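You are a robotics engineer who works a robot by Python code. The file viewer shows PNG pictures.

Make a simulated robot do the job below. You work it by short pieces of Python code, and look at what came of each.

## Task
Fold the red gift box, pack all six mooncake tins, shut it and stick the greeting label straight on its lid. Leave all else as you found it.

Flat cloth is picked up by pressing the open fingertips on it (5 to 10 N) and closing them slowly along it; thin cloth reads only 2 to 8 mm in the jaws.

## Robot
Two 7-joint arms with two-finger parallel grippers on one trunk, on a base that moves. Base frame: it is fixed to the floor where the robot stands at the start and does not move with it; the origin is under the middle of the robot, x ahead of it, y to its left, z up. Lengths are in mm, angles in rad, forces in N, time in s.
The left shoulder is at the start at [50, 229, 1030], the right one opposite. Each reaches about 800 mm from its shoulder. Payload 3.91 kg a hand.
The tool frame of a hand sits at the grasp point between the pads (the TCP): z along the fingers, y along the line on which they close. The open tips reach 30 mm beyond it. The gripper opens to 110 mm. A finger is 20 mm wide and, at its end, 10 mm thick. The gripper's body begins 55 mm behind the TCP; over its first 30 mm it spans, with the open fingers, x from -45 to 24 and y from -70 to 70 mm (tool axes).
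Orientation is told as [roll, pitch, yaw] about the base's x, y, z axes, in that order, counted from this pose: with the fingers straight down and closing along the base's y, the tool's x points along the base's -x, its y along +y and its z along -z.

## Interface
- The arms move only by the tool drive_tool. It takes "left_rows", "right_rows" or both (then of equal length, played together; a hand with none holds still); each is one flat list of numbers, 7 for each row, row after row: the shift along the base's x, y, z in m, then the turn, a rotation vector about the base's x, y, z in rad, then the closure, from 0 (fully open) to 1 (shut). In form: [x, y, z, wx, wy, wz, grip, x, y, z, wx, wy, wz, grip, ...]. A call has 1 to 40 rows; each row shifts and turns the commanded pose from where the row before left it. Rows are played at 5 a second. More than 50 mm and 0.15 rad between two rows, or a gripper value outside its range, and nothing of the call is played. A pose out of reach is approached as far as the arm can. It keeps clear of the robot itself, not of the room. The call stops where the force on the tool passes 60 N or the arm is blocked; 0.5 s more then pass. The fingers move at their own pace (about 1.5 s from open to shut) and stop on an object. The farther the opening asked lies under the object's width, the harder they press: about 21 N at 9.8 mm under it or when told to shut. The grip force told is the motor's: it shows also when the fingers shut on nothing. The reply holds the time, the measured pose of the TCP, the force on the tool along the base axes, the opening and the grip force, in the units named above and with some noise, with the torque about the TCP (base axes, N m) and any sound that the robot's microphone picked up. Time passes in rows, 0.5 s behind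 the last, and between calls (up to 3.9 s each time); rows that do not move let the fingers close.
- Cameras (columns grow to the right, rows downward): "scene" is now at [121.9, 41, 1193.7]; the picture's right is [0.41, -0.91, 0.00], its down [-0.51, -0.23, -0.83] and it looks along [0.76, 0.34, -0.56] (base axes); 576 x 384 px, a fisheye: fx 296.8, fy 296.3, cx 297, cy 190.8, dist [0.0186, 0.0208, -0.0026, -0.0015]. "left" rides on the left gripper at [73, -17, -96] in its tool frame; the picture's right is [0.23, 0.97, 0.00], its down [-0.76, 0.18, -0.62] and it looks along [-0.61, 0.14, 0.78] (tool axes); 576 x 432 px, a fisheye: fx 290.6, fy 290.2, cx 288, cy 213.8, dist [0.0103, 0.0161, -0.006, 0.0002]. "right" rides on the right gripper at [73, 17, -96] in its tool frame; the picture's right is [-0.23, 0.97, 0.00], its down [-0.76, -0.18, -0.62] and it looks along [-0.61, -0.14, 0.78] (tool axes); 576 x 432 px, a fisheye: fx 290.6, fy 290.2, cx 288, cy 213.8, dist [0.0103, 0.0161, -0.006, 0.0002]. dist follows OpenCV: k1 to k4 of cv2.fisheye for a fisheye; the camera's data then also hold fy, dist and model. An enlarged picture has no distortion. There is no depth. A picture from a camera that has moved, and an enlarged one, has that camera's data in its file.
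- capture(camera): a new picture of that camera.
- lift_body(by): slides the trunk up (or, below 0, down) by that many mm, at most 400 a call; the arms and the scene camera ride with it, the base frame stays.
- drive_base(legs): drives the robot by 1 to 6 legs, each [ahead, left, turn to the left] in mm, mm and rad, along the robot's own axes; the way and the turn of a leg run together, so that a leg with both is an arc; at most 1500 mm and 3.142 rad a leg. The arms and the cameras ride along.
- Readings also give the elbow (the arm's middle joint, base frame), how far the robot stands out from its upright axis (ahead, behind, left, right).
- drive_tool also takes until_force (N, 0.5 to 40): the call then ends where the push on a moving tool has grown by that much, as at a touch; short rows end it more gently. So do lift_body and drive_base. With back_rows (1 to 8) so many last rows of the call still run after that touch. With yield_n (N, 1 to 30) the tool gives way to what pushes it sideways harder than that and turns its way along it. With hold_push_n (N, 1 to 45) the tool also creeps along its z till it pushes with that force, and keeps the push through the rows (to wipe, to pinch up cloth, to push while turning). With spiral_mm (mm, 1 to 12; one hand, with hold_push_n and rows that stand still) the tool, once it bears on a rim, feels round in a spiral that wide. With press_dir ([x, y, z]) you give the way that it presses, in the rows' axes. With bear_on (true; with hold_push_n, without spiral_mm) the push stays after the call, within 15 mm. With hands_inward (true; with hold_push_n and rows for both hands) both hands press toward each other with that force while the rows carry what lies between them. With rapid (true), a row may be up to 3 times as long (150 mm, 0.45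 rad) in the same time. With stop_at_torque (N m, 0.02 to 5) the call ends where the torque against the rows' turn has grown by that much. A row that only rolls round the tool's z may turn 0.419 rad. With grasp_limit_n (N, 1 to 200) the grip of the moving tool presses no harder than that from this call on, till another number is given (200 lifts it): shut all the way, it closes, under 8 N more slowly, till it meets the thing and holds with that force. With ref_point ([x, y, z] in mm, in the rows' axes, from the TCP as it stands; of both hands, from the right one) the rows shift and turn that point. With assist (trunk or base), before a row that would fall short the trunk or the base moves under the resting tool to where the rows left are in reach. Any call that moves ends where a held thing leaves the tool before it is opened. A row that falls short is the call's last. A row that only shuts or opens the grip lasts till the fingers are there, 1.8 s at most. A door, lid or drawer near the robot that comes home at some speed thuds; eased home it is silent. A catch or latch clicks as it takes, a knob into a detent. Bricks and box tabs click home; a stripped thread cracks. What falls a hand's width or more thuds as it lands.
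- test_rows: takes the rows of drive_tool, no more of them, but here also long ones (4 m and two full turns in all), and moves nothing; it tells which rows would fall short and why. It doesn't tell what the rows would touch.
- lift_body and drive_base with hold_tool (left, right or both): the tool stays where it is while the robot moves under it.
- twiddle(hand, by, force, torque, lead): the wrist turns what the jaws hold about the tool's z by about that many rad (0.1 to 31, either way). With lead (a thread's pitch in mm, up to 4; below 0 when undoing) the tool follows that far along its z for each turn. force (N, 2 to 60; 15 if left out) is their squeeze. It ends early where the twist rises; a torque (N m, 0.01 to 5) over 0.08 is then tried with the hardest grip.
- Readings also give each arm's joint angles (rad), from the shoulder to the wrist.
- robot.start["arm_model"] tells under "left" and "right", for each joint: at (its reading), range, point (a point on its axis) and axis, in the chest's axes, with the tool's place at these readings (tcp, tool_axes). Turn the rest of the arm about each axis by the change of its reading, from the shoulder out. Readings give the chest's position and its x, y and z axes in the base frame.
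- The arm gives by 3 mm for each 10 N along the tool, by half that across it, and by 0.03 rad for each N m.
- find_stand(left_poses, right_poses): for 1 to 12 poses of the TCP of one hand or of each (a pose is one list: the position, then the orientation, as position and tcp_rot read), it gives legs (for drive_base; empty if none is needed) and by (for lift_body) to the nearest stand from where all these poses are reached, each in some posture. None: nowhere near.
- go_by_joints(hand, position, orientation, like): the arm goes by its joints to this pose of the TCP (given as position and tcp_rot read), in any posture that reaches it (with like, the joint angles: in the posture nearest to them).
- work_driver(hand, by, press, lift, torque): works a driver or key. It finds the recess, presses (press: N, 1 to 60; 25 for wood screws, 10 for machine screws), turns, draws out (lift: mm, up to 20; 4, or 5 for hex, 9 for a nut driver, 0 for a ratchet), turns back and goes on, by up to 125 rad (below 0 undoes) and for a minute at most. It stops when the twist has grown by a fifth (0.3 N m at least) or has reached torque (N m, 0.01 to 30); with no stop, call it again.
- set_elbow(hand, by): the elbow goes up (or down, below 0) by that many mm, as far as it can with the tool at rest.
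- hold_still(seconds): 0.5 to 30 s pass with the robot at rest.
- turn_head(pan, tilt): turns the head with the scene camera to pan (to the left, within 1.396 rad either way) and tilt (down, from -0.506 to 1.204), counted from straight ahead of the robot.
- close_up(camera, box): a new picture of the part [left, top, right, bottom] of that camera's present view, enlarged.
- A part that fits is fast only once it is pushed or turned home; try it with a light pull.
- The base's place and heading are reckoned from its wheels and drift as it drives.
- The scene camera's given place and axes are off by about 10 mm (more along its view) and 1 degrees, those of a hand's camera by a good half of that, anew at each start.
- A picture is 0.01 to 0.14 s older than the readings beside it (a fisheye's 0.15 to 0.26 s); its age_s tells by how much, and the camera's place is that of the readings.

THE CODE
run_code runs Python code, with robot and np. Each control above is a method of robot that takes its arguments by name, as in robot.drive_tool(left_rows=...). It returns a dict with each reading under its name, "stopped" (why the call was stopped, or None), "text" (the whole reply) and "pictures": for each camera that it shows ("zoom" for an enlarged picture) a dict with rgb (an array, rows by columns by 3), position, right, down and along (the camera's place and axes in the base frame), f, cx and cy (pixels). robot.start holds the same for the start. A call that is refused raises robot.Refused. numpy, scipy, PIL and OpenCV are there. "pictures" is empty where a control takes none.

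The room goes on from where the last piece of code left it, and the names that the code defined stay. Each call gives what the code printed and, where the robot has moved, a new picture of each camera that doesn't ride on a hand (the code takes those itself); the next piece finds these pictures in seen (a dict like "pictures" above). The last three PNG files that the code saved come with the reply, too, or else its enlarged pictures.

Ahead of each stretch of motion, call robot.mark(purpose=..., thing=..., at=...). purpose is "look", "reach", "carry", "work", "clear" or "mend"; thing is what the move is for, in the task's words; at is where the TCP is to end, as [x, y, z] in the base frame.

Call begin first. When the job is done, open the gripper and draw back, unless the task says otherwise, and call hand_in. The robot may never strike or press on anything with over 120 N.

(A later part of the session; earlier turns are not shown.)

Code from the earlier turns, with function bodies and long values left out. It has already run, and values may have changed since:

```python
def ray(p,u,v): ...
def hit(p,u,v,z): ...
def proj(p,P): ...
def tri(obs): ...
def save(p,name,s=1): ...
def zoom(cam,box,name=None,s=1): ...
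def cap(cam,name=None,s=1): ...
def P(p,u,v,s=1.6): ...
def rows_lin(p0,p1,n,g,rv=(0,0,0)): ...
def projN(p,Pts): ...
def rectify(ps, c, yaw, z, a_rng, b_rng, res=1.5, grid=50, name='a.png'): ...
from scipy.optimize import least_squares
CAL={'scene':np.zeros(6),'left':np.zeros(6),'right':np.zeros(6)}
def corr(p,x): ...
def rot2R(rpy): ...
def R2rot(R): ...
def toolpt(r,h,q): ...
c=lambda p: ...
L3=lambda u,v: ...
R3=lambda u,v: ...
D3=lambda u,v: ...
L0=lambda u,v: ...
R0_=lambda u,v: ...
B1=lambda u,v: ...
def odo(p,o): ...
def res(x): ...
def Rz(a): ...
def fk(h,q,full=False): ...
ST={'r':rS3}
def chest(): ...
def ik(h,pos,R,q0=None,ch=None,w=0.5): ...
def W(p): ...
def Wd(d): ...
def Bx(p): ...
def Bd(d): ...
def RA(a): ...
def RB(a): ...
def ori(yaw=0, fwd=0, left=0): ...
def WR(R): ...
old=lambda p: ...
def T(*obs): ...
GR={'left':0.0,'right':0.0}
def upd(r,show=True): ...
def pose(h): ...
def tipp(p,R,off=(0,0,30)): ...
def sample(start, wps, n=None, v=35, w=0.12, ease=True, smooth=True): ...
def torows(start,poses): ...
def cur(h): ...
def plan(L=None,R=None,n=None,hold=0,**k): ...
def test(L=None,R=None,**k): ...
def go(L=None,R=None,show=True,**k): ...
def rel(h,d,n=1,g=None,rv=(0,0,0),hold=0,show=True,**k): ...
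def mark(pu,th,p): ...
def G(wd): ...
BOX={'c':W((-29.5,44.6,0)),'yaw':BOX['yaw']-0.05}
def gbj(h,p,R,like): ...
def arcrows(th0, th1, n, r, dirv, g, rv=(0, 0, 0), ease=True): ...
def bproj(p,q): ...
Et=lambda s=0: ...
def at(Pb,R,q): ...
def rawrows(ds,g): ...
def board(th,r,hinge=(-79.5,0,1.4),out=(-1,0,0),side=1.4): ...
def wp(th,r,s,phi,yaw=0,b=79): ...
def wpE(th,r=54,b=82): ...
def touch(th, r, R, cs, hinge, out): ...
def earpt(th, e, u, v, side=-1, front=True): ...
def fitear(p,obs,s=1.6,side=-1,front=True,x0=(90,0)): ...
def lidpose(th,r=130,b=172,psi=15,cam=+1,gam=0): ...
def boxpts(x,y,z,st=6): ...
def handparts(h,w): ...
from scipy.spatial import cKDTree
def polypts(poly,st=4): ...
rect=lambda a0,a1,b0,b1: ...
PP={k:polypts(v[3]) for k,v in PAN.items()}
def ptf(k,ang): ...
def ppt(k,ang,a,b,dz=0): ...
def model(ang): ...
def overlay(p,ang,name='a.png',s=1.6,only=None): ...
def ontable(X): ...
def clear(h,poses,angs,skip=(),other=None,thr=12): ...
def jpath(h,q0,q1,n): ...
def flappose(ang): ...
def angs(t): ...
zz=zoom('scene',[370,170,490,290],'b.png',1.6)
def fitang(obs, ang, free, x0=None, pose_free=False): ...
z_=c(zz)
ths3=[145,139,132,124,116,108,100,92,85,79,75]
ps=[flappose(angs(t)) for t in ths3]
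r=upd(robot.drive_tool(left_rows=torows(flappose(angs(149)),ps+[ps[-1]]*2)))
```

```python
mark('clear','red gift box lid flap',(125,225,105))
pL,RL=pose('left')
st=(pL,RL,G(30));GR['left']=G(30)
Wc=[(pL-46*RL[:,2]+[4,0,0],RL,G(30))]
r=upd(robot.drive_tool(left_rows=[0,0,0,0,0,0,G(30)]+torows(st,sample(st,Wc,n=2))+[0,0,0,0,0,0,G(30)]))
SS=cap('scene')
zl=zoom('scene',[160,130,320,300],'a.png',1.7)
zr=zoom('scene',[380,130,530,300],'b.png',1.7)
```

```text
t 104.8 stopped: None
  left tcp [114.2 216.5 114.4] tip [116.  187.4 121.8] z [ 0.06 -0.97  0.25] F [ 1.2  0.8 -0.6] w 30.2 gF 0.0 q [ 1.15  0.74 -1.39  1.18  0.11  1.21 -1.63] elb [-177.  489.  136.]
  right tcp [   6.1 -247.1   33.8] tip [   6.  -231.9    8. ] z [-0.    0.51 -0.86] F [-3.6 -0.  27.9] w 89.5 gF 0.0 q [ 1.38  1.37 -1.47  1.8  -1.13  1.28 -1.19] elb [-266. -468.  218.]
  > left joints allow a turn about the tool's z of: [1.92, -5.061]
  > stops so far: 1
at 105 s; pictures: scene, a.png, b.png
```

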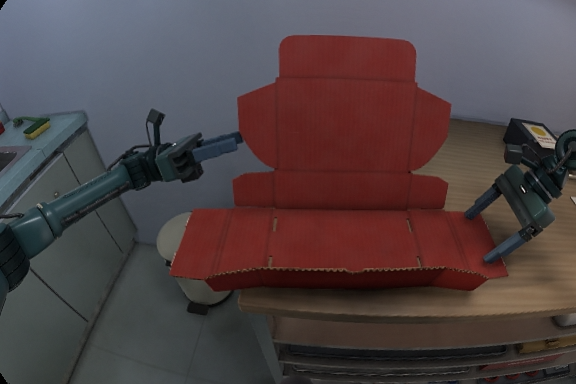

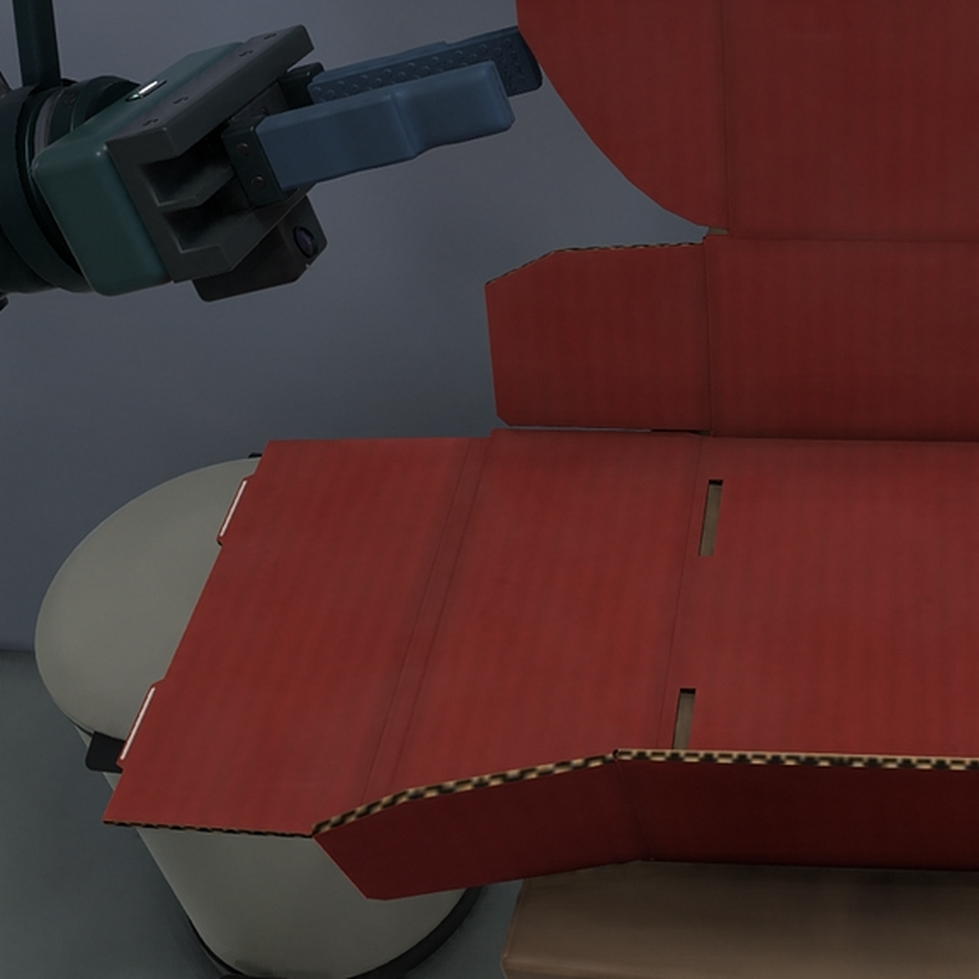

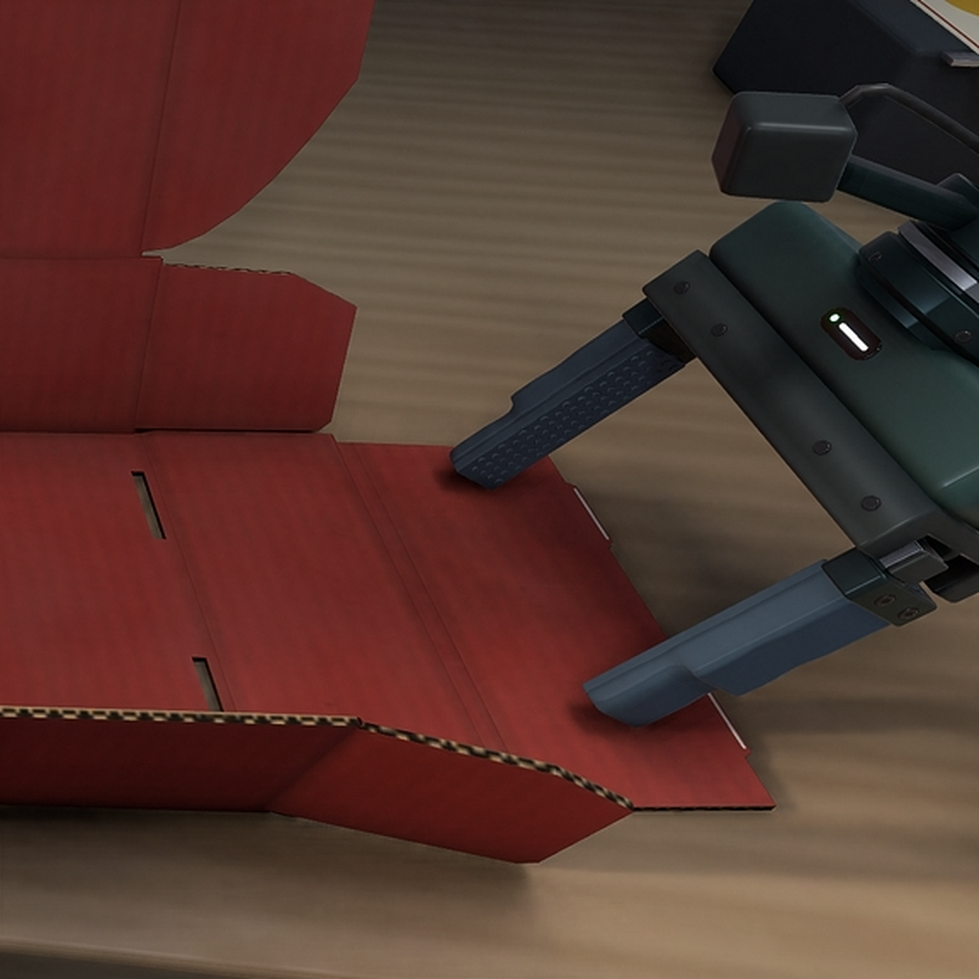

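```python
def fitang(obs,ang,free,pose_free=False,apply=False,prior=None):
    def f(x):
        A=dict(ang);A.update(dict(zip(free,x)));e=[]
        for p,k,a,b,dz,u,v,s_ in obs:
            q=ppt(k,A,a,b,dz)
            if pose_free: q=Rz(x[-1]/1000)@q+[x[-3],x[-2],0]
            e+=list((proj(p,W(q))+0.5)*s_-0.5-[u,v])
        e+=[(x[i]-ang.get(k,0))*0.03 for i,k in enumerate(free)]
        return np.array(e)
    x0=[ang.get(k,0) for k in free]+([0,0,0] if pose_free else [])
    o=least_squares(f,np.array(x0,float)+1e-3)
    print(dict(zip(list(free)+['da','db','mrad'],o.x.round(1).tolist())),o.fun[:2*len(obs)].round(0))
    A=dict(ang);A.update(dict(zip(free,o.x)))
    if apply and pose_free: BOX['c']=W((o.x[-3],o.x[-2],0));BOX['yaw']+=o.x[-1]/1000
    return A
def O(p,s_,*l): return [(c(p) if p.get('cam','scene')=='scene' else p,k,a,b,dz,u,v,s_) for k,a,b,dz,u,v in l]
obs=O(zl,1.7,('base',58.3,120,1.4,709,480),('base',-26,120,1.4,680,688),('F',-152.5,121.5,0,617,754),('eFL',-135.5,196.5,0,314,833),('B',152.5,121.5,1.4,704,237),('eBL',135.5,196.5,1.4,486,287),('iL',-73.5,276,1.4,104,821),('iL',73.5,276,1.4,270,441),('oL',80.5,198,1.4,492,430))
obs+=O(zr,1.7,('base',58.3,-115.3,1.4,132,472),('base',-26,-115.3,1.4,192,657),('F',-152.5,-121.5,0,360,721),('eFR',-135.5,-196.5,0,631,806),('B',152.5,-121.5,1.4,162,258),('eBR',135.5,-196.5,1.4,356,308),('iR',-73.5,-276,1.4,775,805),('oR',80.5,-198,1.4,333,434))
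obs+=O(SS,1,('lid',308,113,1.4,277,77),('lid',308,-113,1.4,418,82),('fL',280,177,1.4,238,97),('fR',280,-177,1.4,451,104))
ANG=fitang(obs,angs(75),['F','B','lid','eFL','eFR','eBL','eBR','oL','iL','fL','fR'],True,True)
overlay(c(SS),ANG,s=2)
```

```text
{'F': 78.2, 'B': 69.6, 'lid': 2.4, 'eFL': -11.8, 'eFR': -10.7, 'eBL': 1.6, 'eBR': -0.2, 'oL': -1.1, 'iL': 0.1, 'fL': -1.8, 'fR': 0.8, 'da': 0.0, 'db': 1.4, 'mrad': 1.2} [-1. -2. -1. -1. -4. -2. -6. -0. -1. -1. -5. -3. -1. -1. -1.  2.  1. -0.
  0. -2.  1. -1.  2. -0.  8. -2.  1.  0.  3. -4.  4. -2.  0. -1. -1.  1.
 -0.  1. -0. -1.  0. -1.]
at 105 s; pictures: a.png
```

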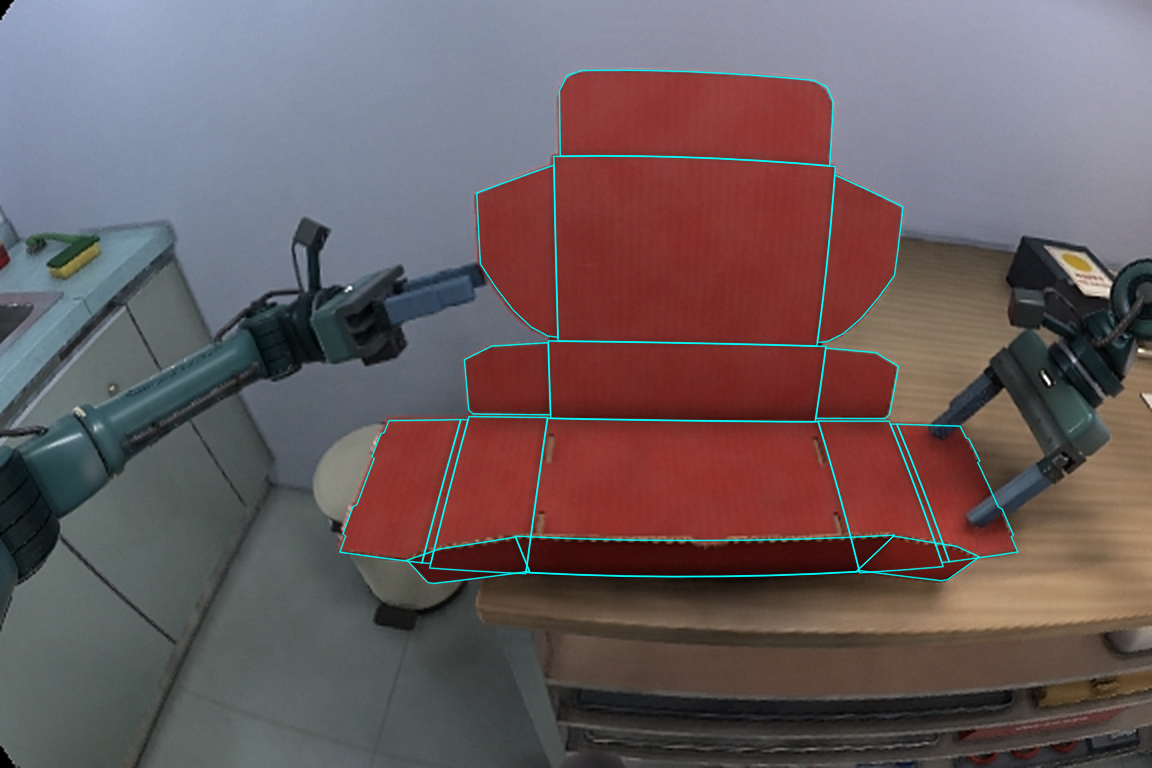

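```python
def oe(s_,tau): return ori(90*s_,0,-tau*s_)
def TP(s_,a,b,z,tau,w):
    R=oe(s_,tau);return (tipp((a,s_*b,z),R),R,G(w))
def pushed(h,poses,ang,ear,back=0.45):
    # ear angle that the fingers force, row by row
    out=[];e=ang[ear];emax=e
    for p,R,g_ in poses:
        hp=handparts(h,110*(1-g_));X=np.vstack([hp['f+'],hp['f-']])@R.T+p;T_=cKDTree(X)
        while e<178:
            R2,t=ptf(ear,{**ang,ear:e})
            if T_.query(PP[ear]@R2.T+t)[0].min()>3: break
            e+=1.5
        out.append(round(e))
    return out
def earpath(s_):
    A=[TP(s_,132,200,70,70,10),TP(s_,126,170,40,55,0),TP(s_,100,166,37,52,0),TP(s_,74,163,36,50,0),TP(s_,54,152,36,50,0),TP(s_,44,131,36,50,0)]
    B=[TP(s_,8,170,40,50,0),TP(s_,-60,218,42,50,0),TP(s_,-122,214,42,50,0),TP(s_,-130,172,36,50,0),TP(s_,-100,166,34,50,0),TP(s_,-72,163,34,50,0),TP(s_,-52,152,34,48,0),TP(s_,-42,131,34,45,0)]
    C=[TP(s_,-12,165,34,40,0),TP(s_,0,200,32,33,30),TP(s_,0,214,28,27,110)]
    return A,B,C
A_,B_,C_=earpath(1)
psA=sample(cur('left'),A_,v=18,w=0.13);psB=sample(psA[-1],B_,v=28);psC=sample(psB[-1],C_,v=16)
print(len(psA),len(psB),len(psC))
fine=lambda st,wp_:sample(st,wp_,v=4,w=0.03)
print(pushed('left',fine(cur('left'),A_),ANG,'eBL'))
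print(pushed('left',fine(psA[-1],B_),ANG,'eFL'))
sk=[(f,e) for f in('f+','f-') for e in('eBL','eFL')]
clear('left',psA,ANG,skip=sk);clear('left',psB,{**ANG,'eBL':38},skip=[(f,'eFL') for f in('f+','f-')]);clear('left',psC,{**ANG,'eBL':38,'eFL':38})
print(robot.test_rows(left_rows=torows(cur('left'),psA+psB))['text'])
```

```text
15 14 7
[2, 2, 2, 2, 2, 2, 2, 2, 2, 2, 2, 2, 2, 2, 2, 2, 2, 2, 2, 2, 2, 2, 2, 2, 2, 2, 2, 2, 2, 2, 2, 2, 2, 2, 2, 2, 5, 9, 14, 17, 21, 24, 29, 32, 36, 41, 44, 50, 53, 57, 62, 65, 68, 72, 75, 80, 84, 89, 90]
[-12, -12, -12, -12, -12, -12, -12, -12, -12, -12, -12, -12, -12, -12, -12, -12, -12, -12, -12, -12, -12, -12, -12, -12, -12, -12, -12, -12, -12, -12, -12, -12, -12, -12, -12, -12, -12, -12, -12, -12, -12, -12, -12, -12, -12, -12, -12, -12, -12, -12, -12, -12, -12, -12, -12, -12, -12, -12, -12, -12, -12, -12, -12, -12, -10, -6, -1, 3, 8, 11, 15, 20, 23, 29, 33, 38, 42, 47, 51, 56, 60, 65, 68, 72, 75, 80, 84, 89, 92]
   clear
   ('f-', 'eBL') rows 0 - 0 min (0, 0.8)
   ('f+', 'eFL') rows 0 - 2 min (0, -0.3)
   ('f-', 'eFL') rows 0 - 0 min (0, 8.4)
every row is in reach
at 105 s; pictures: scene
```

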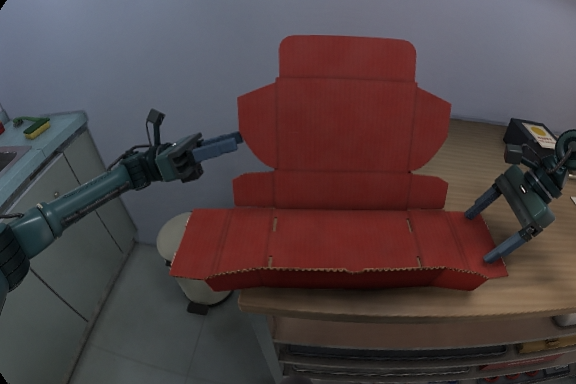

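```python
mark('work','red gift box left ears',psB[-1][0])
r=upd(robot.drive_tool(left_rows=torows(cur('left'),psA+psB+psC+[psC[-1]]*2)));GR['left']=0.0
SS=cap('scene')
zl=zoom('scene',[180,150,330,300],'b.png',1.7)
HL15=cap('left','c.png',1.5)
overlay(c(SS),{**ANG,'eBL':38,'eFL':38},s=2)
```

```text
t 112.7 stopped: None
  left tcp [1.000e-01 2.268e+02 5.220e+01] tip [2.000e-01 2.131e+02 2.550e+01] z [ 0.   -0.46 -0.89] F [-0.3  1.   0.4] w 110.2 gF 0.0 q [ 1.94  0.88 -2.06  1.9  -1.06  0.96 -0.84] elb [-202.  525.  296.]
  right tcp [   5.5 -249.6   33.8] tip [   5.6 -234.3    8. ] z [ 0.    0.51 -0.86] F [-2.3  0.6 26. ] w 89.5 gF 0.1 q [ 1.38  1.38 -1.47  1.8  -1.13  1.27 -1.18] elb [-266. -469.  218.]
  > left joints allow a turn about the tool's z of: [2.269, -4.014]
  > stops so far: 1
at 113 s; pictures: scene, b.png, c.png, a.png
```

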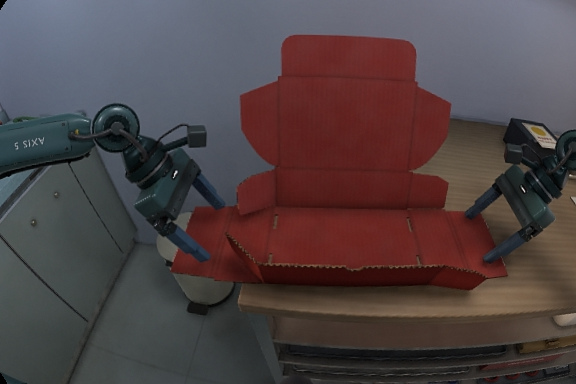

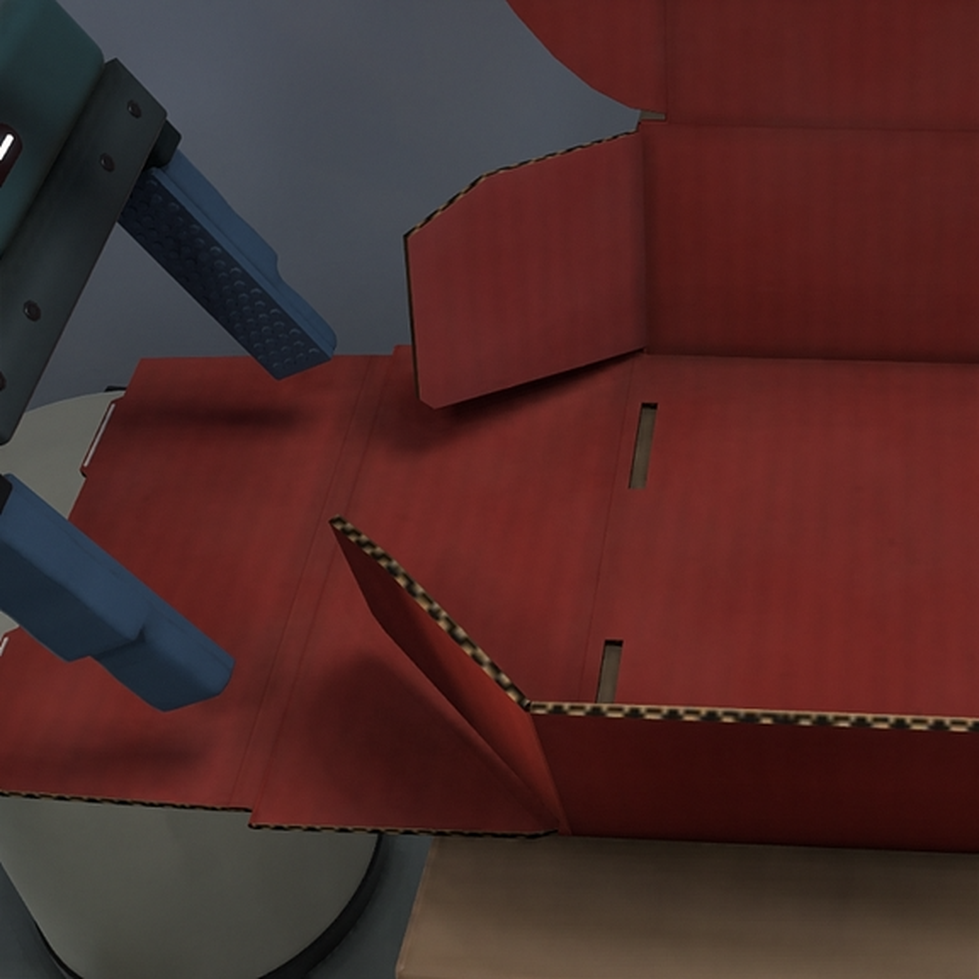

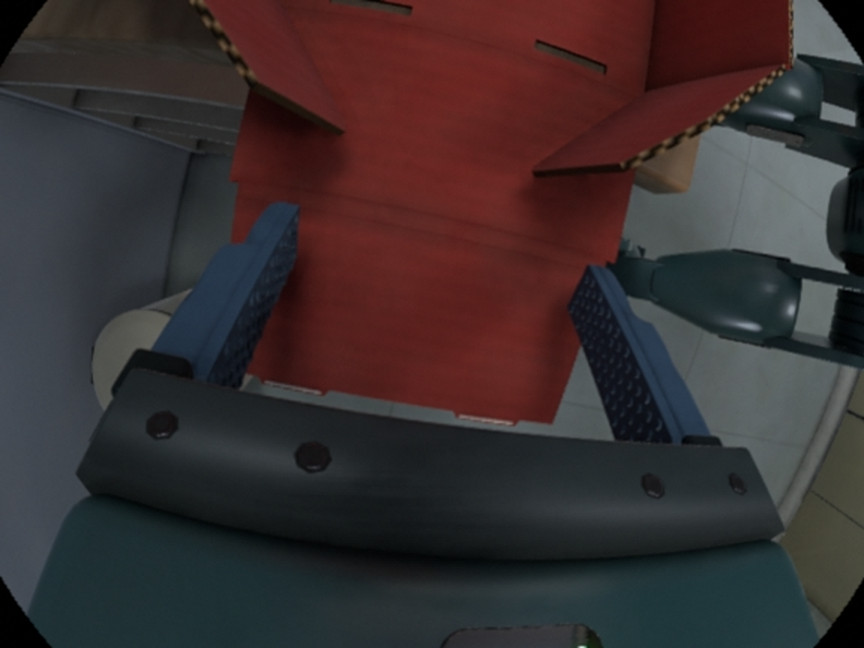

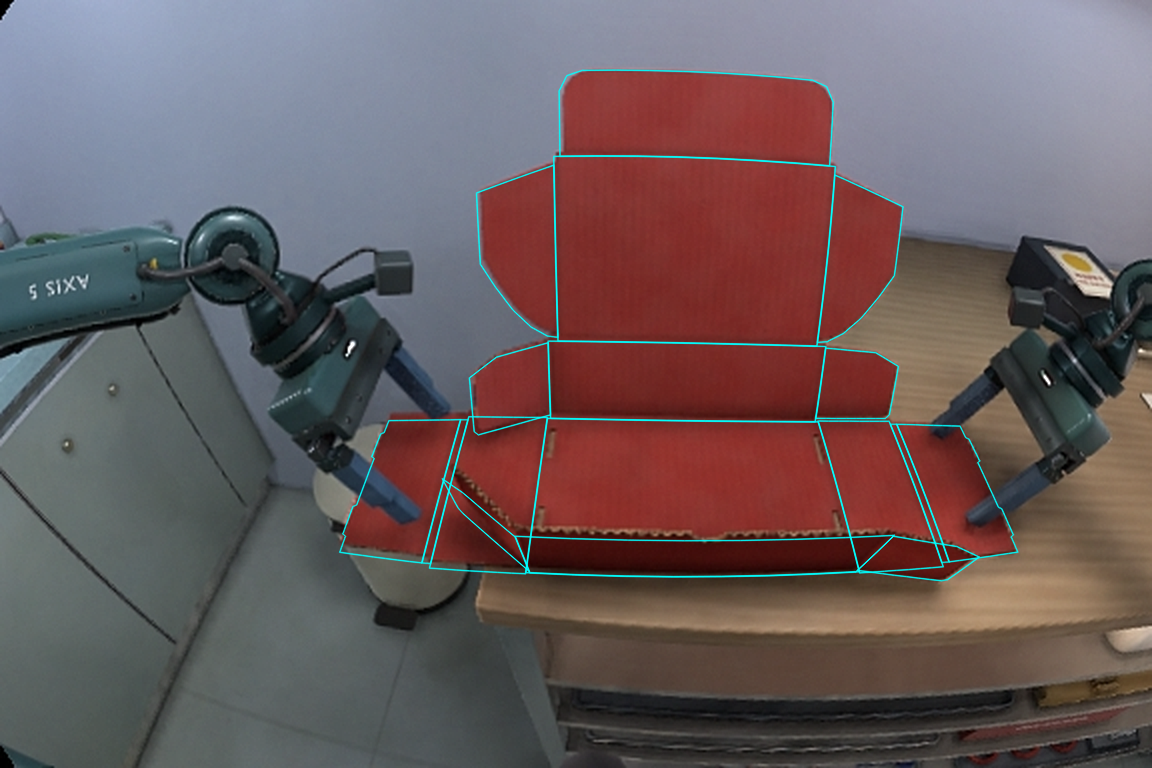

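```python
zr=zoom('scene',[380,130,530,300],'b.png',1.7)
obs=O(zl,1.7,('base',58.3,120,1.4,642,403),('base',-26,120,1.4,605,640),('F',-152.5,121.5,0,531,706),('eFL',-135.5,196.5,0,335,521),('B',152.5,121.5,1.4,640,122),('eBL',135.5,196.5,0,407,236),('iL',73.5,276,1.4,140,359),('oL',80.5,198,1.4,396,346),('oL',-80.5,198,1.4,249,824))
obs+=O(SS,1,('iR',-73.5,-276,1.4,508,275.5),('lid',308,113,1.4,279,77),('lid',308,-113,1.4,418,82))
ANG=fitang(obs,{**ANG,'eBL':40,'eFL':40},['F','B','lid','eFL','eBL','oL'],True,True)
D_=[TP(1,0,170,22,26,110),TP(1,0,135,16,25,110),TP(1,0,108,13,25,110)]
psD=sample(cur('left'),D_,v=16)
print(pushed('left',psD,ANG,'eBL'),pushed('left',psD,ANG,'eFL'))
E_=[TP(1,0,76,12,25,110)];psE=sample(psD[-1],E_,v=4,ease=False)
print(pushed('left',psD+psE,ANG,'eBL'),pushed('left',psD+psE,ANG,'eFL'))
clear('left',psD+psE,{**ANG,'eBL':150,'eFL':150},skip=sk,thr=8)
```

```text
{'F': 79.3, 'B': 69.2, 'lid': 1.7, 'eFL': 42.8, 'eBL': 41.6, 'oL': -0.8, 'da': 3.3, 'db': -1.0, 'mrad': -9.7} [ 0.  1.  2.  2. -1.  0. -2. -3. -1.  3.  1. -1. -1. -0.  0.  1.  3. -1.
  1. -1. -1. -0. -0.  0.]
[42, 42, 42, 49, 67, 99, 135, 144] [43, 43, 43, 47, 67, 98, 136, 149]
[42, 42, 42, 49, 67, 99, 135, 144, 148, 151, 154, 156, 159, 160, 162, 163, 165] [43, 43, 43, 47, 67, 98, 136, 149, 152, 154, 157, 160, 161, 163, 164, 164, 166]
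   ('f+', 'base') rows 6 - 16 min (14, 5.2)
   ('f+', 'oL') rows 6 - 6 min (6, 6.7)
   ('f-', 'base') rows 6 - 16 min (14, 5.2)
   ('f-', 'oL') rows 6 - 6 min (6, 6.7)
   ('f+', 'table') rows 14 - 16 min (16, 7.8)
   ('f-', 'table') rows 14 - 16 min (16, 7.8)
at 113 s; pictures: b.png
```

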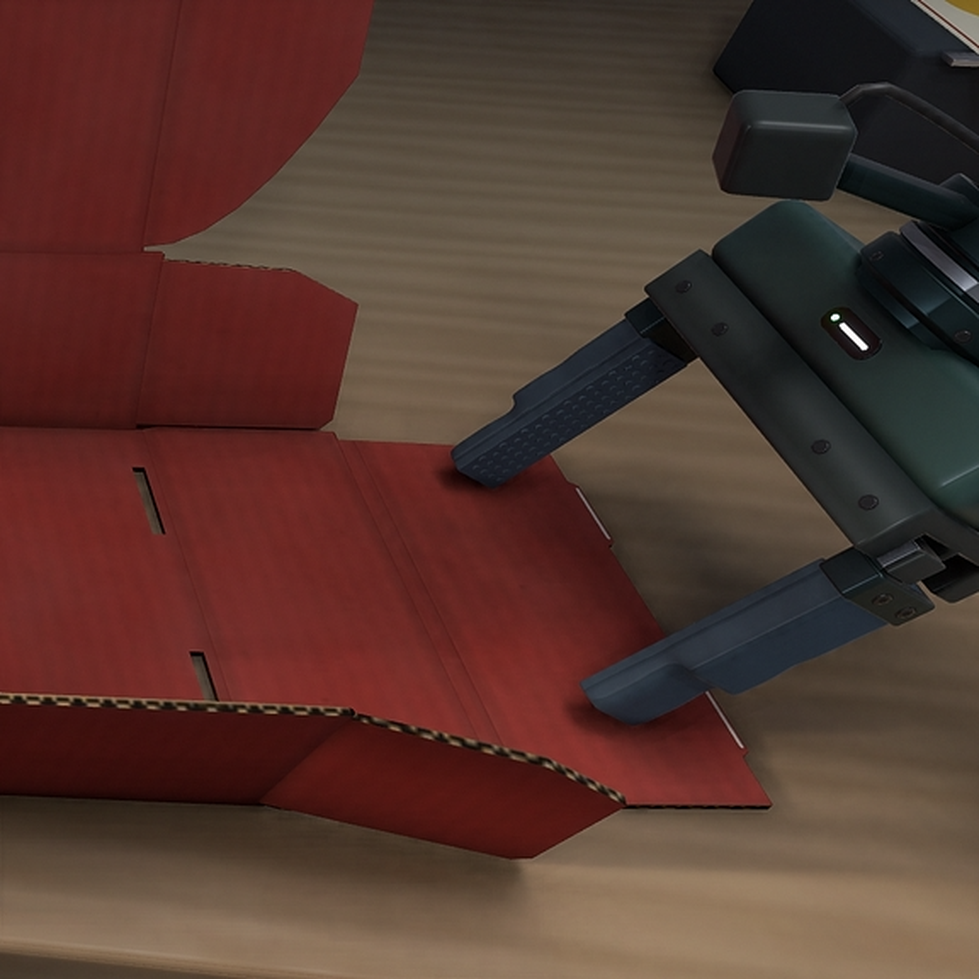

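```python
D_=[TP(1,0,170,23,26,92),TP(1,0,135,18,25,92),TP(1,0,104,14,25,92)]
psD=sample(cur('left'),D_,v=16)
print(pushed('left',psD,ANG,'eBL'),pushed('left',psD,ANG,'eFL'))
mark('work','red gift box left ears',TP(1,0,86,12,25,110)[0])
go(L=D_,v=16,hold=1)
zl=zoom('scene',[200,130,370,300],'b.png',1.7)
HL16=cap('left','c.png',1.5)
```

```text
[42, 42, 42, 52, 66, 84, 106, 130, 138] [43, 43, 43, 50, 64, 82, 109, 131, 140]
t 114.9 stopped: None
  left tcp [  0.2 117.   42.2] tip [  0.2 104.4  15. ] z [-0.   -0.42 -0.91] F [-0.8  2.5  0.5] w 91.8 gF 0.1 q [ 1.9   0.54 -2.04  1.83 -1.11  0.84 -0.58] elb [-140.  441.  314.]
  right tcp [   4.6 -248.6   33.8] tip [   4.5 -233.3    8. ] z [-0.    0.51 -0.86] F [-2.7  0.4 25.2] w 89.5 gF 0.0 q [ 1.38  1.37 -1.47  1.8  -1.13  1.26 -1.18] elb [-265. -469.  220.]
  > left joints allow a turn about the tool's z of: [2.443, -4.189]
  > stops so far: 1
at 115 s; pictures: scene, b.png, c.png
```

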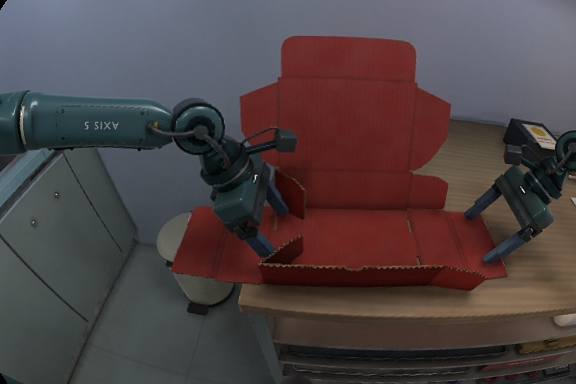

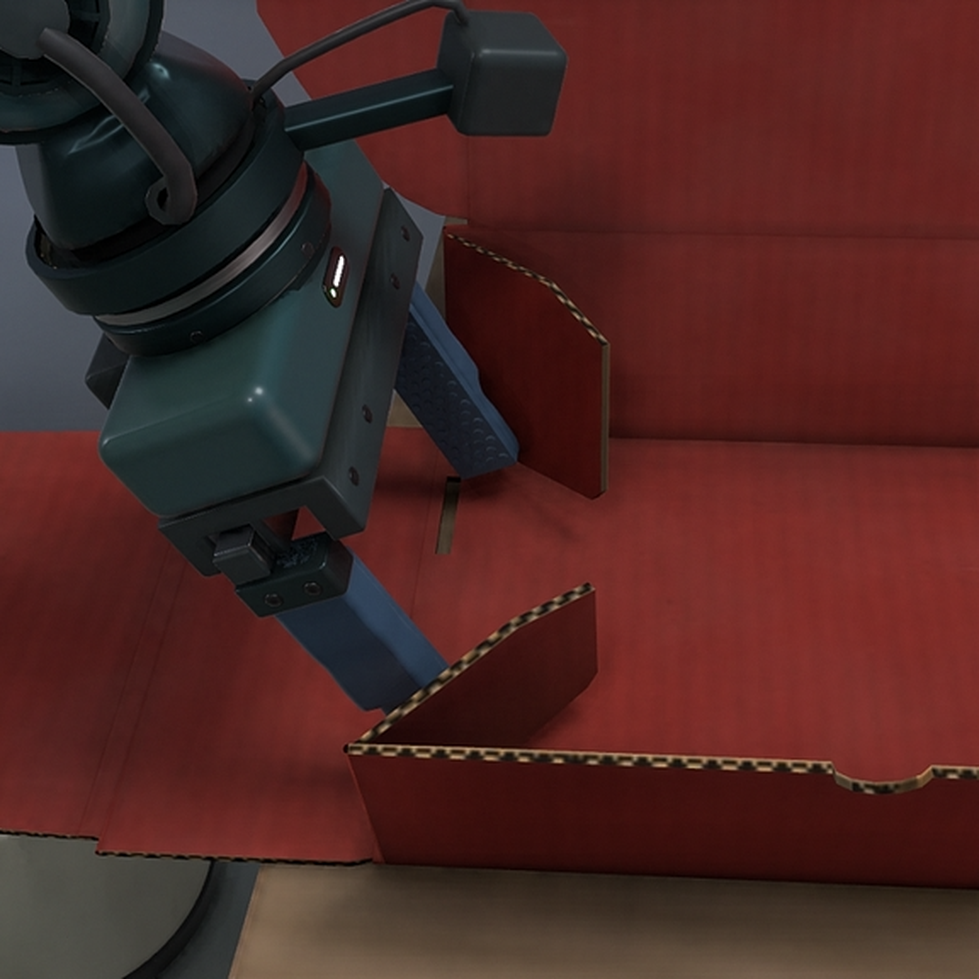

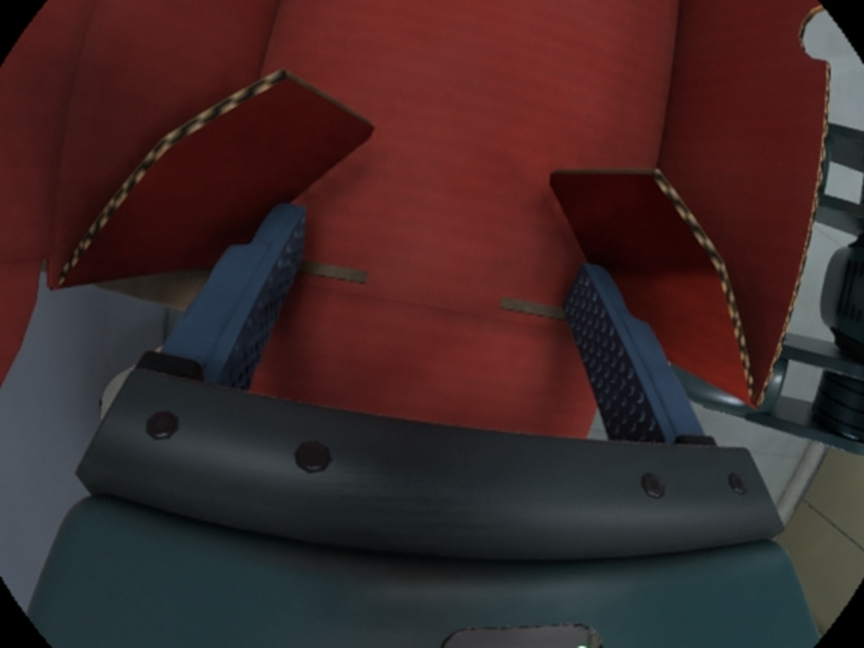

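```python
ANG=fitang(O(zl,1.7,('F',-152.5,121.5,0,348,748),('eFL',-135.5,196.5,0,592,587),('eFL',-87,196.5,0,597,668),('B',152.5,121.5,1.4,445,226),('eBL',135.5,196.5,0,604,343),('eBL',87,196.5,0,604,490)),{**ANG,'eBL':130,'eFL':130},['F','B','eFL','eBL'])
go(L=[TP(1,0,84,12,25,108)],n=5,ease=False,hold=2,until_force=4)
zl=zoom('scene',[200,130,370,300],'b.png',1.7)
HL17=cap('left','c.png',1.5)
```

```text
{'F': 79.1, 'B': 70.3, 'eFL': 135.3, 'eBL': 135.4} [-0.  1.  0. -1. -2.  3. -1.  3.  1. -1. -1. -0.]
t 116.4 stopped: None
  left tcp [ 0.8 95.4 38.4] tip [ 0.8 82.8 11.2] z [ 0.   -0.42 -0.91] F [ 0.1  1.5 -0.3] w 107.7 gF 0.2 q [ 1.92  0.47 -2.06  1.81 -1.1   0.81 -0.55] elb [-129.  424.  314.]
  right tcp [   4.6 -248.6   33.9] tip [   4.5 -233.3    8.1] z [-0.    0.51 -0.86] F [-2.8 -0.3 25.4] w 89.5 gF 0.1 q [ 1.38  1.38 -1.46  1.8  -1.13  1.27 -1.18] elb [-267. -469.  218.]
  > left joints allow a turn about the tool's z of: [2.443, -4.189]
  > stops so far: 1
at 116 s; pictures: scene, b.png, c.png
```

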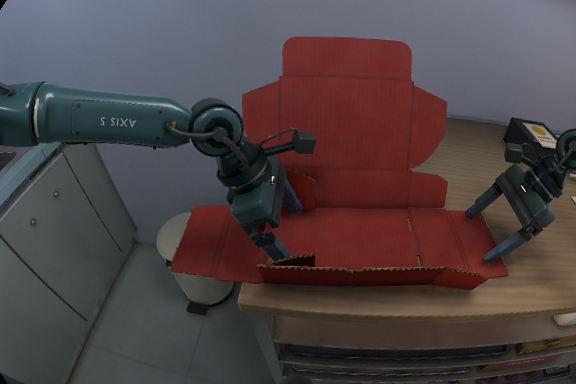

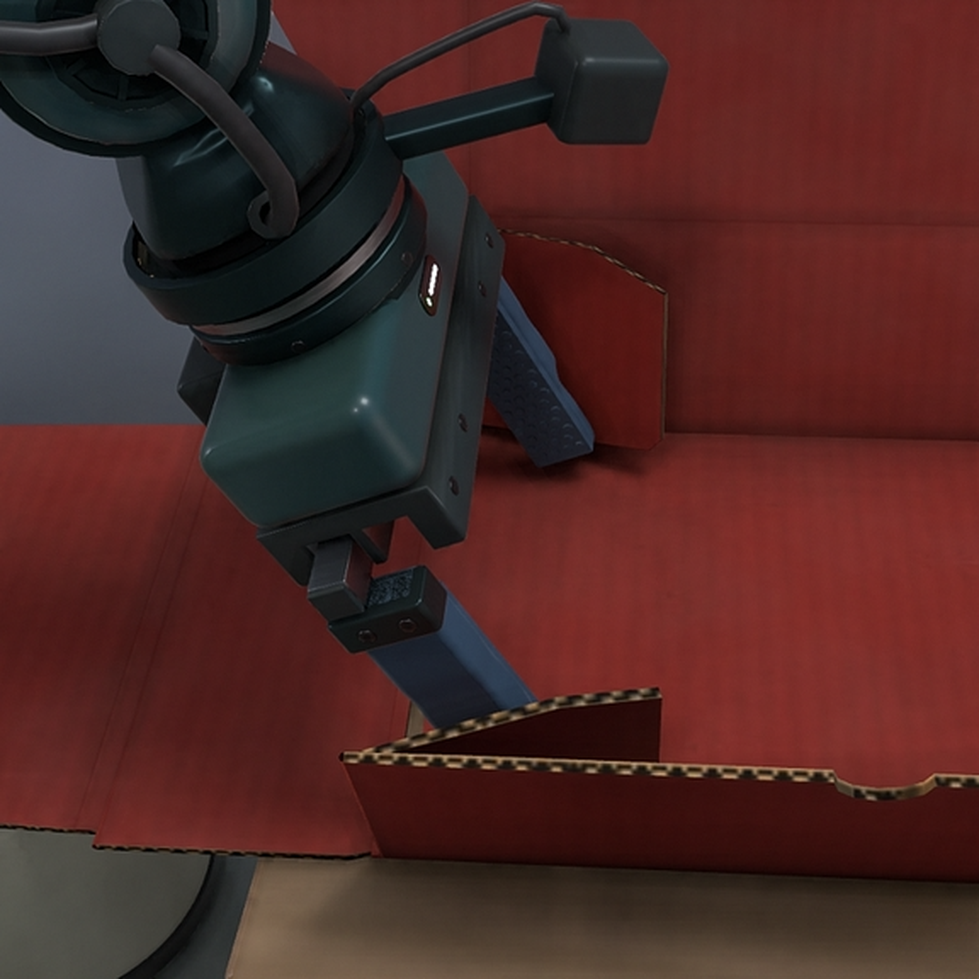

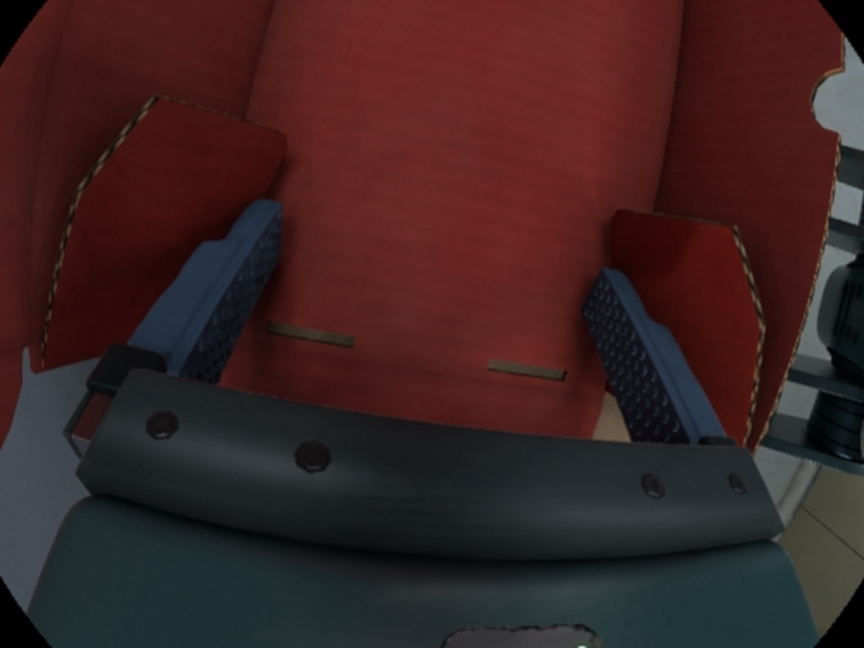

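```python
mark('reach','red gift box left ears',(0,124,100))
Wd_=[TP(1,0,125,22,24,95),TP(1,0,152,55,18,70),TP(1,0,148,95,10,52),TP(1,0,128,104,4,50)]
ps=sample(cur('left'),Wd_,v=22)
clear('left',ps[2:],{**ANG,'B':63,'F':76,'eBL':86,'eFL':86},thr=8)
go(L=Wd_,v=22,hold=2)
zl=zoom('scene',[200,130,370,300],'b.png',1.7)
HL18=cap('left','c.png',1.5)
```

```text
('f+', 'eFL') rows 0 - 0 min (0, -0.6)
   ('f-', 'eBL') rows 0 - 0 min (0, -0.8)
t 118.8 stopped: None
  left tcp [ -1.4 129.5 134.5] tip [ -1.4 127.5 104.6] z [ 0.   -0.07 -1.  ] F [0.9 0.4 0.6] w 50.1 gF 0.1 q [ 2.17  0.37 -2.02  1.72 -1.01  1.25 -0.48] elb [-152.  391.  390.]
  right tcp [   4.6 -248.6   33.8] tip [   4.5 -233.3    8. ] z [-0.    0.51 -0.86] F [-2.9 -0.1 25.6] w 89.5 gF 0.0 q [ 1.38  1.37 -1.47  1.8  -1.13  1.27 -1.18] elb [-267. -474.  218.]
  > left joints allow a turn about the tool's z of: [2.618, -3.84]
  > stops so far: 1
at 119 s; pictures: scene, b.png, c.png
```

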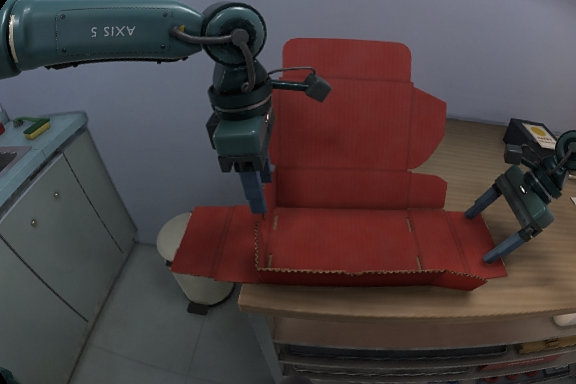

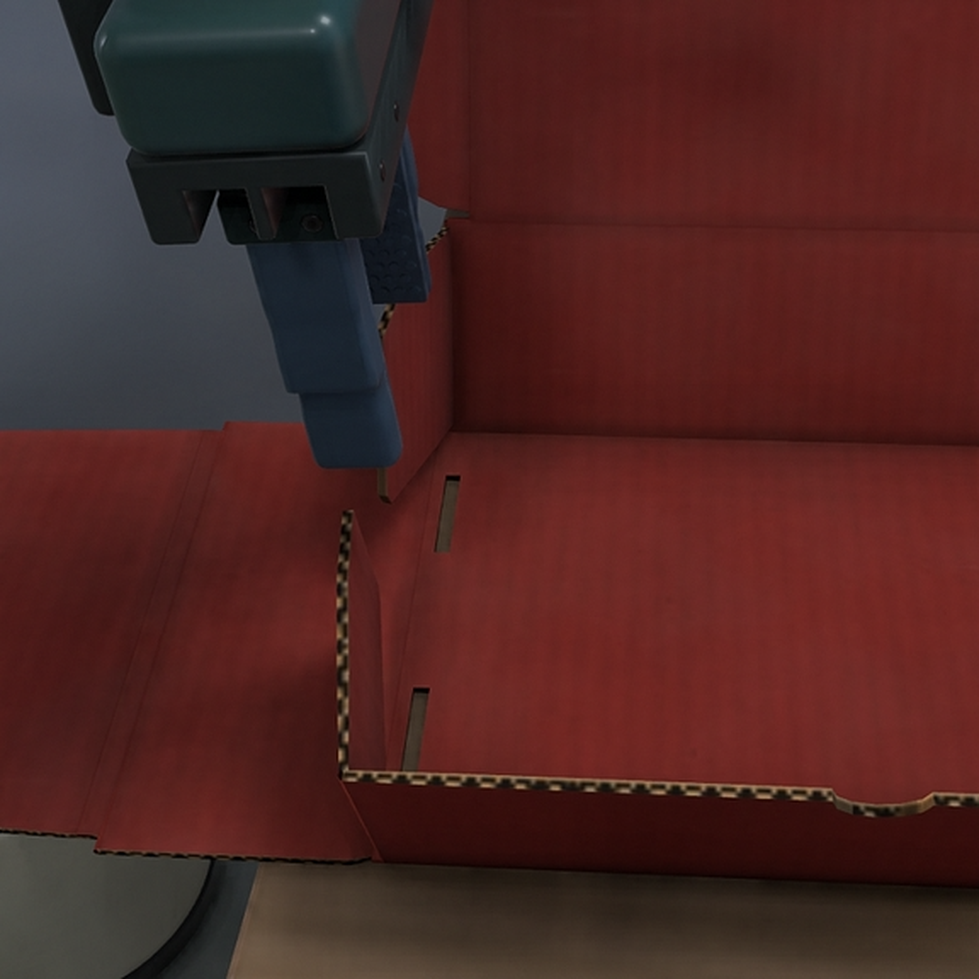

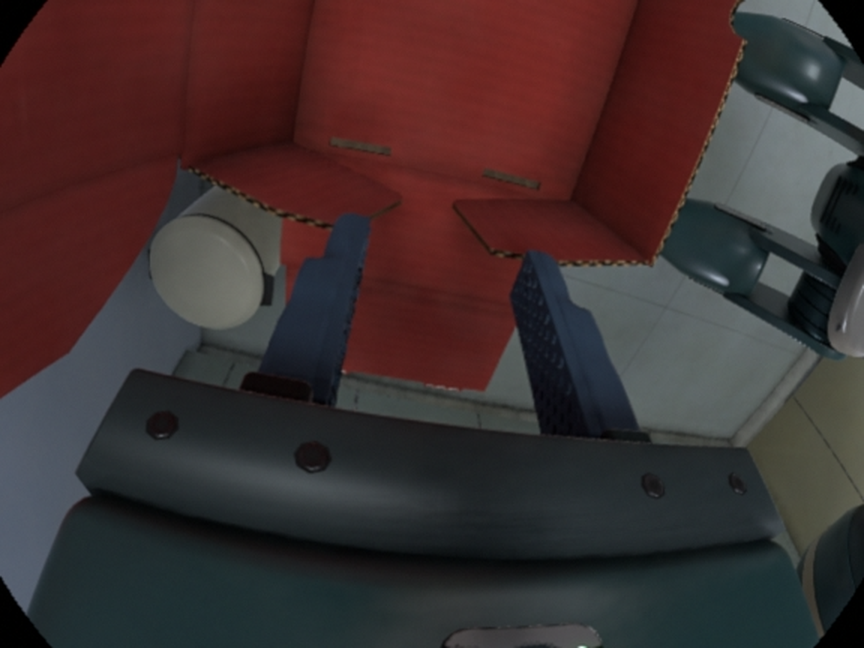

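```python
SS=cap('scene')
obs=O(zl,1.7,('base',58.3,120,1.4,447,476),('base',-26,120,1.4,414,688),('F',-152.5,121.5,0,343,776),('eFL',-135.5,196.5,0,348,512),('B',152.5,121.5,1.4,447,220),('eBL',87,196.5,0,382,497),('oL',80.5,198,1.4,226,422),('oL',-80.5,198,1.4,94,850))
obs+=O(SS,1,('iR',-73.5,-276,1.4,508,275.5),('lid',308,-113,1.4,413,82))
ANG=fitang(obs,{**ANG,'eBL':85,'eFL':85},['F','B','lid','eFL','eBL'],True,True)
HC={'left':[],'right':[]}
def addcal(h,p,s_,pts_):
    for X,u,v in pts_: HC[h].append((p,np.array(X,float),(u+0.5)/s_-0.5,(v+0.5)/s_-0.5))
def calib(h):
    def f(x):
        e=[]
        for p,X,u,v in HC[h]:
            q=corr(p,x);e+=list(np.cross(ray(q,u,v),X-q['position'])/0.7)
        return np.r_[e,x[:3]/0.008,x[3:]/4]
    o=least_squares(f,np.zeros(6));CAL[h]=o.x;print(h,o.x.round(4),'rms mm',np.sqrt((o.fun[:-6]**2).mean()*3).round(2)*0.7)
sl=lambda a:W((a,117.6,2.8))
addcal('left',HL18,1.5,[(sl(58.3),331,142),(sl(26),390,151),(sl(-26),485,175),(sl(-58.3),540,186),(W(ppt('F',ANG,-152.5,121.5)),655,262),(W(ppt('B',ANG,152.5,121.5)),180,164),(W((73.5,276,1)),343,372),(W((-73.5,276,1)),487,390)][:6])
addcal('left',HL17,1.5,[(sl(58.3),268,328),(sl(26),354,342),(sl(-26),489,365),(sl(-58.3),565,375)])
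addcal('left',HL18,1.5,[(toolpt(ST['r'],'left',[10,25,30]),526,251),(toolpt(ST['r'],'left',[-10,25,30]),511,292),(toolpt(ST['r'],'left',[10,-25,30]),369,217)])
calib('left')
cl=lambda p:corr(p,CAL['left'])
overlay(cl(HL18),ANG,s=1.6)
for k in('eFL','eBL'): print(k,ppt(k,ANG,148*(1 if k=='eBL' else -1),171).round(1),ppt(k,ANG,135.5*(1 if k=='eBL' else -1),196.5).round(1))
```

```text
{'F': 73.9, 'B': 65.5, 'lid': -1.8, 'eFL': 82.3, 'eBL': 82.2, 'da': -0.5, 'db': 0.3, 'mrad': -2.2} [-0. -1.  0.  1. -2.  0. -0. -2. -1.  2.  0. -1.  1.  2.  3.  0.  1.  0.
  0.  1.]
left [ 1.1400e-02 -7.0000e-04  1.5400e-02 -4.9092e+00  1.7339e+00  3.2111e+00] rms mm 1.645
eFL [-51.4 128.2  80.8] [-23.6 131.6  75.8]
eBL [ 63.3 128.2  84.1] [ 35.2 131.7  83.2]
at 119 s; pictures: a.png
```

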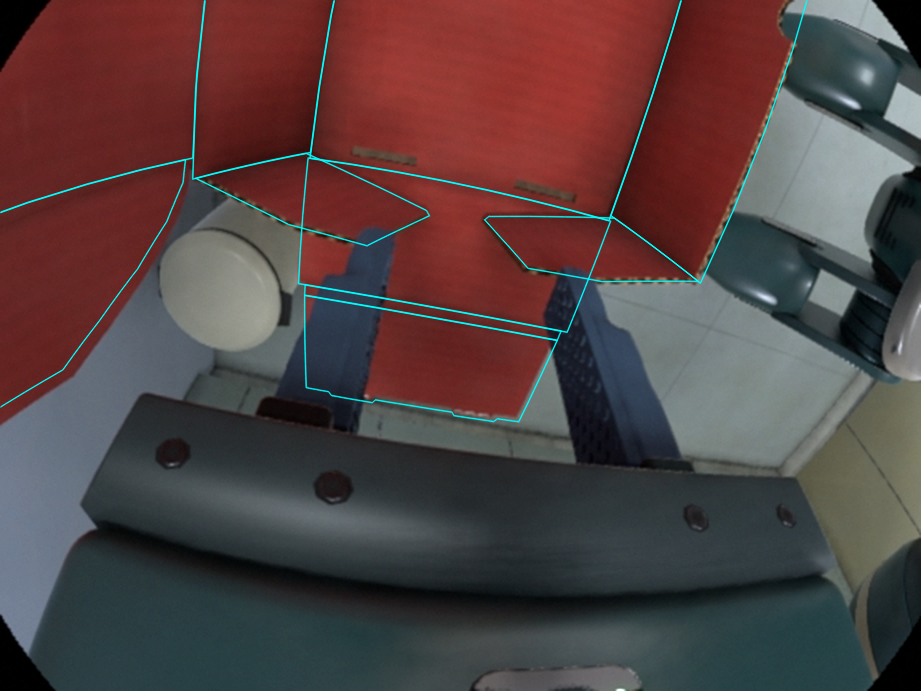

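```python
mark('work','red gift box left ears',(-2,130,101))
go(L=[TP(1,-1,128.5,92,3,84)],n=3,show=False)
go(L=[TP(1,-1,128.5,84,3,80),TP(1,-2,128.5,78,3,64),TP(1,-2,128.5,73.5,3,54)],n=6,ease=False,hold=1)
zl=zoom('scene',[200,130,370,300],'b.png',1.7)
HL19=cap('left','c.png',1.5)
```

```text
t 121.4 stopped: None
  left tcp [ -3.2 129.9 107.7] tip [ -3.  128.5  77.7] z [ 0.01 -0.05 -1.  ] F [-2.4  0.3  9.1] w 53.2 gF 0.1 q [ 2.14  0.35 -2.07  1.75 -1.04  1.2  -0.47] elb [-145.  385.  383.]
  right tcp [   5.6 -248.9   33.9] tip [   5.5 -233.6    8.1] z [-0.    0.51 -0.86] F [-0.8  0.4 24.4] w 89.5 gF 0.1 q [ 1.38  1.37 -1.47  1.8  -1.13  1.27 -1.18] elb [-266. -471.  217.]
  > left joints allow a turn about the tool's z of: [2.618, -3.84]
  > stops so far: 1
at 121 s; pictures: scene, b.png, c.png
```

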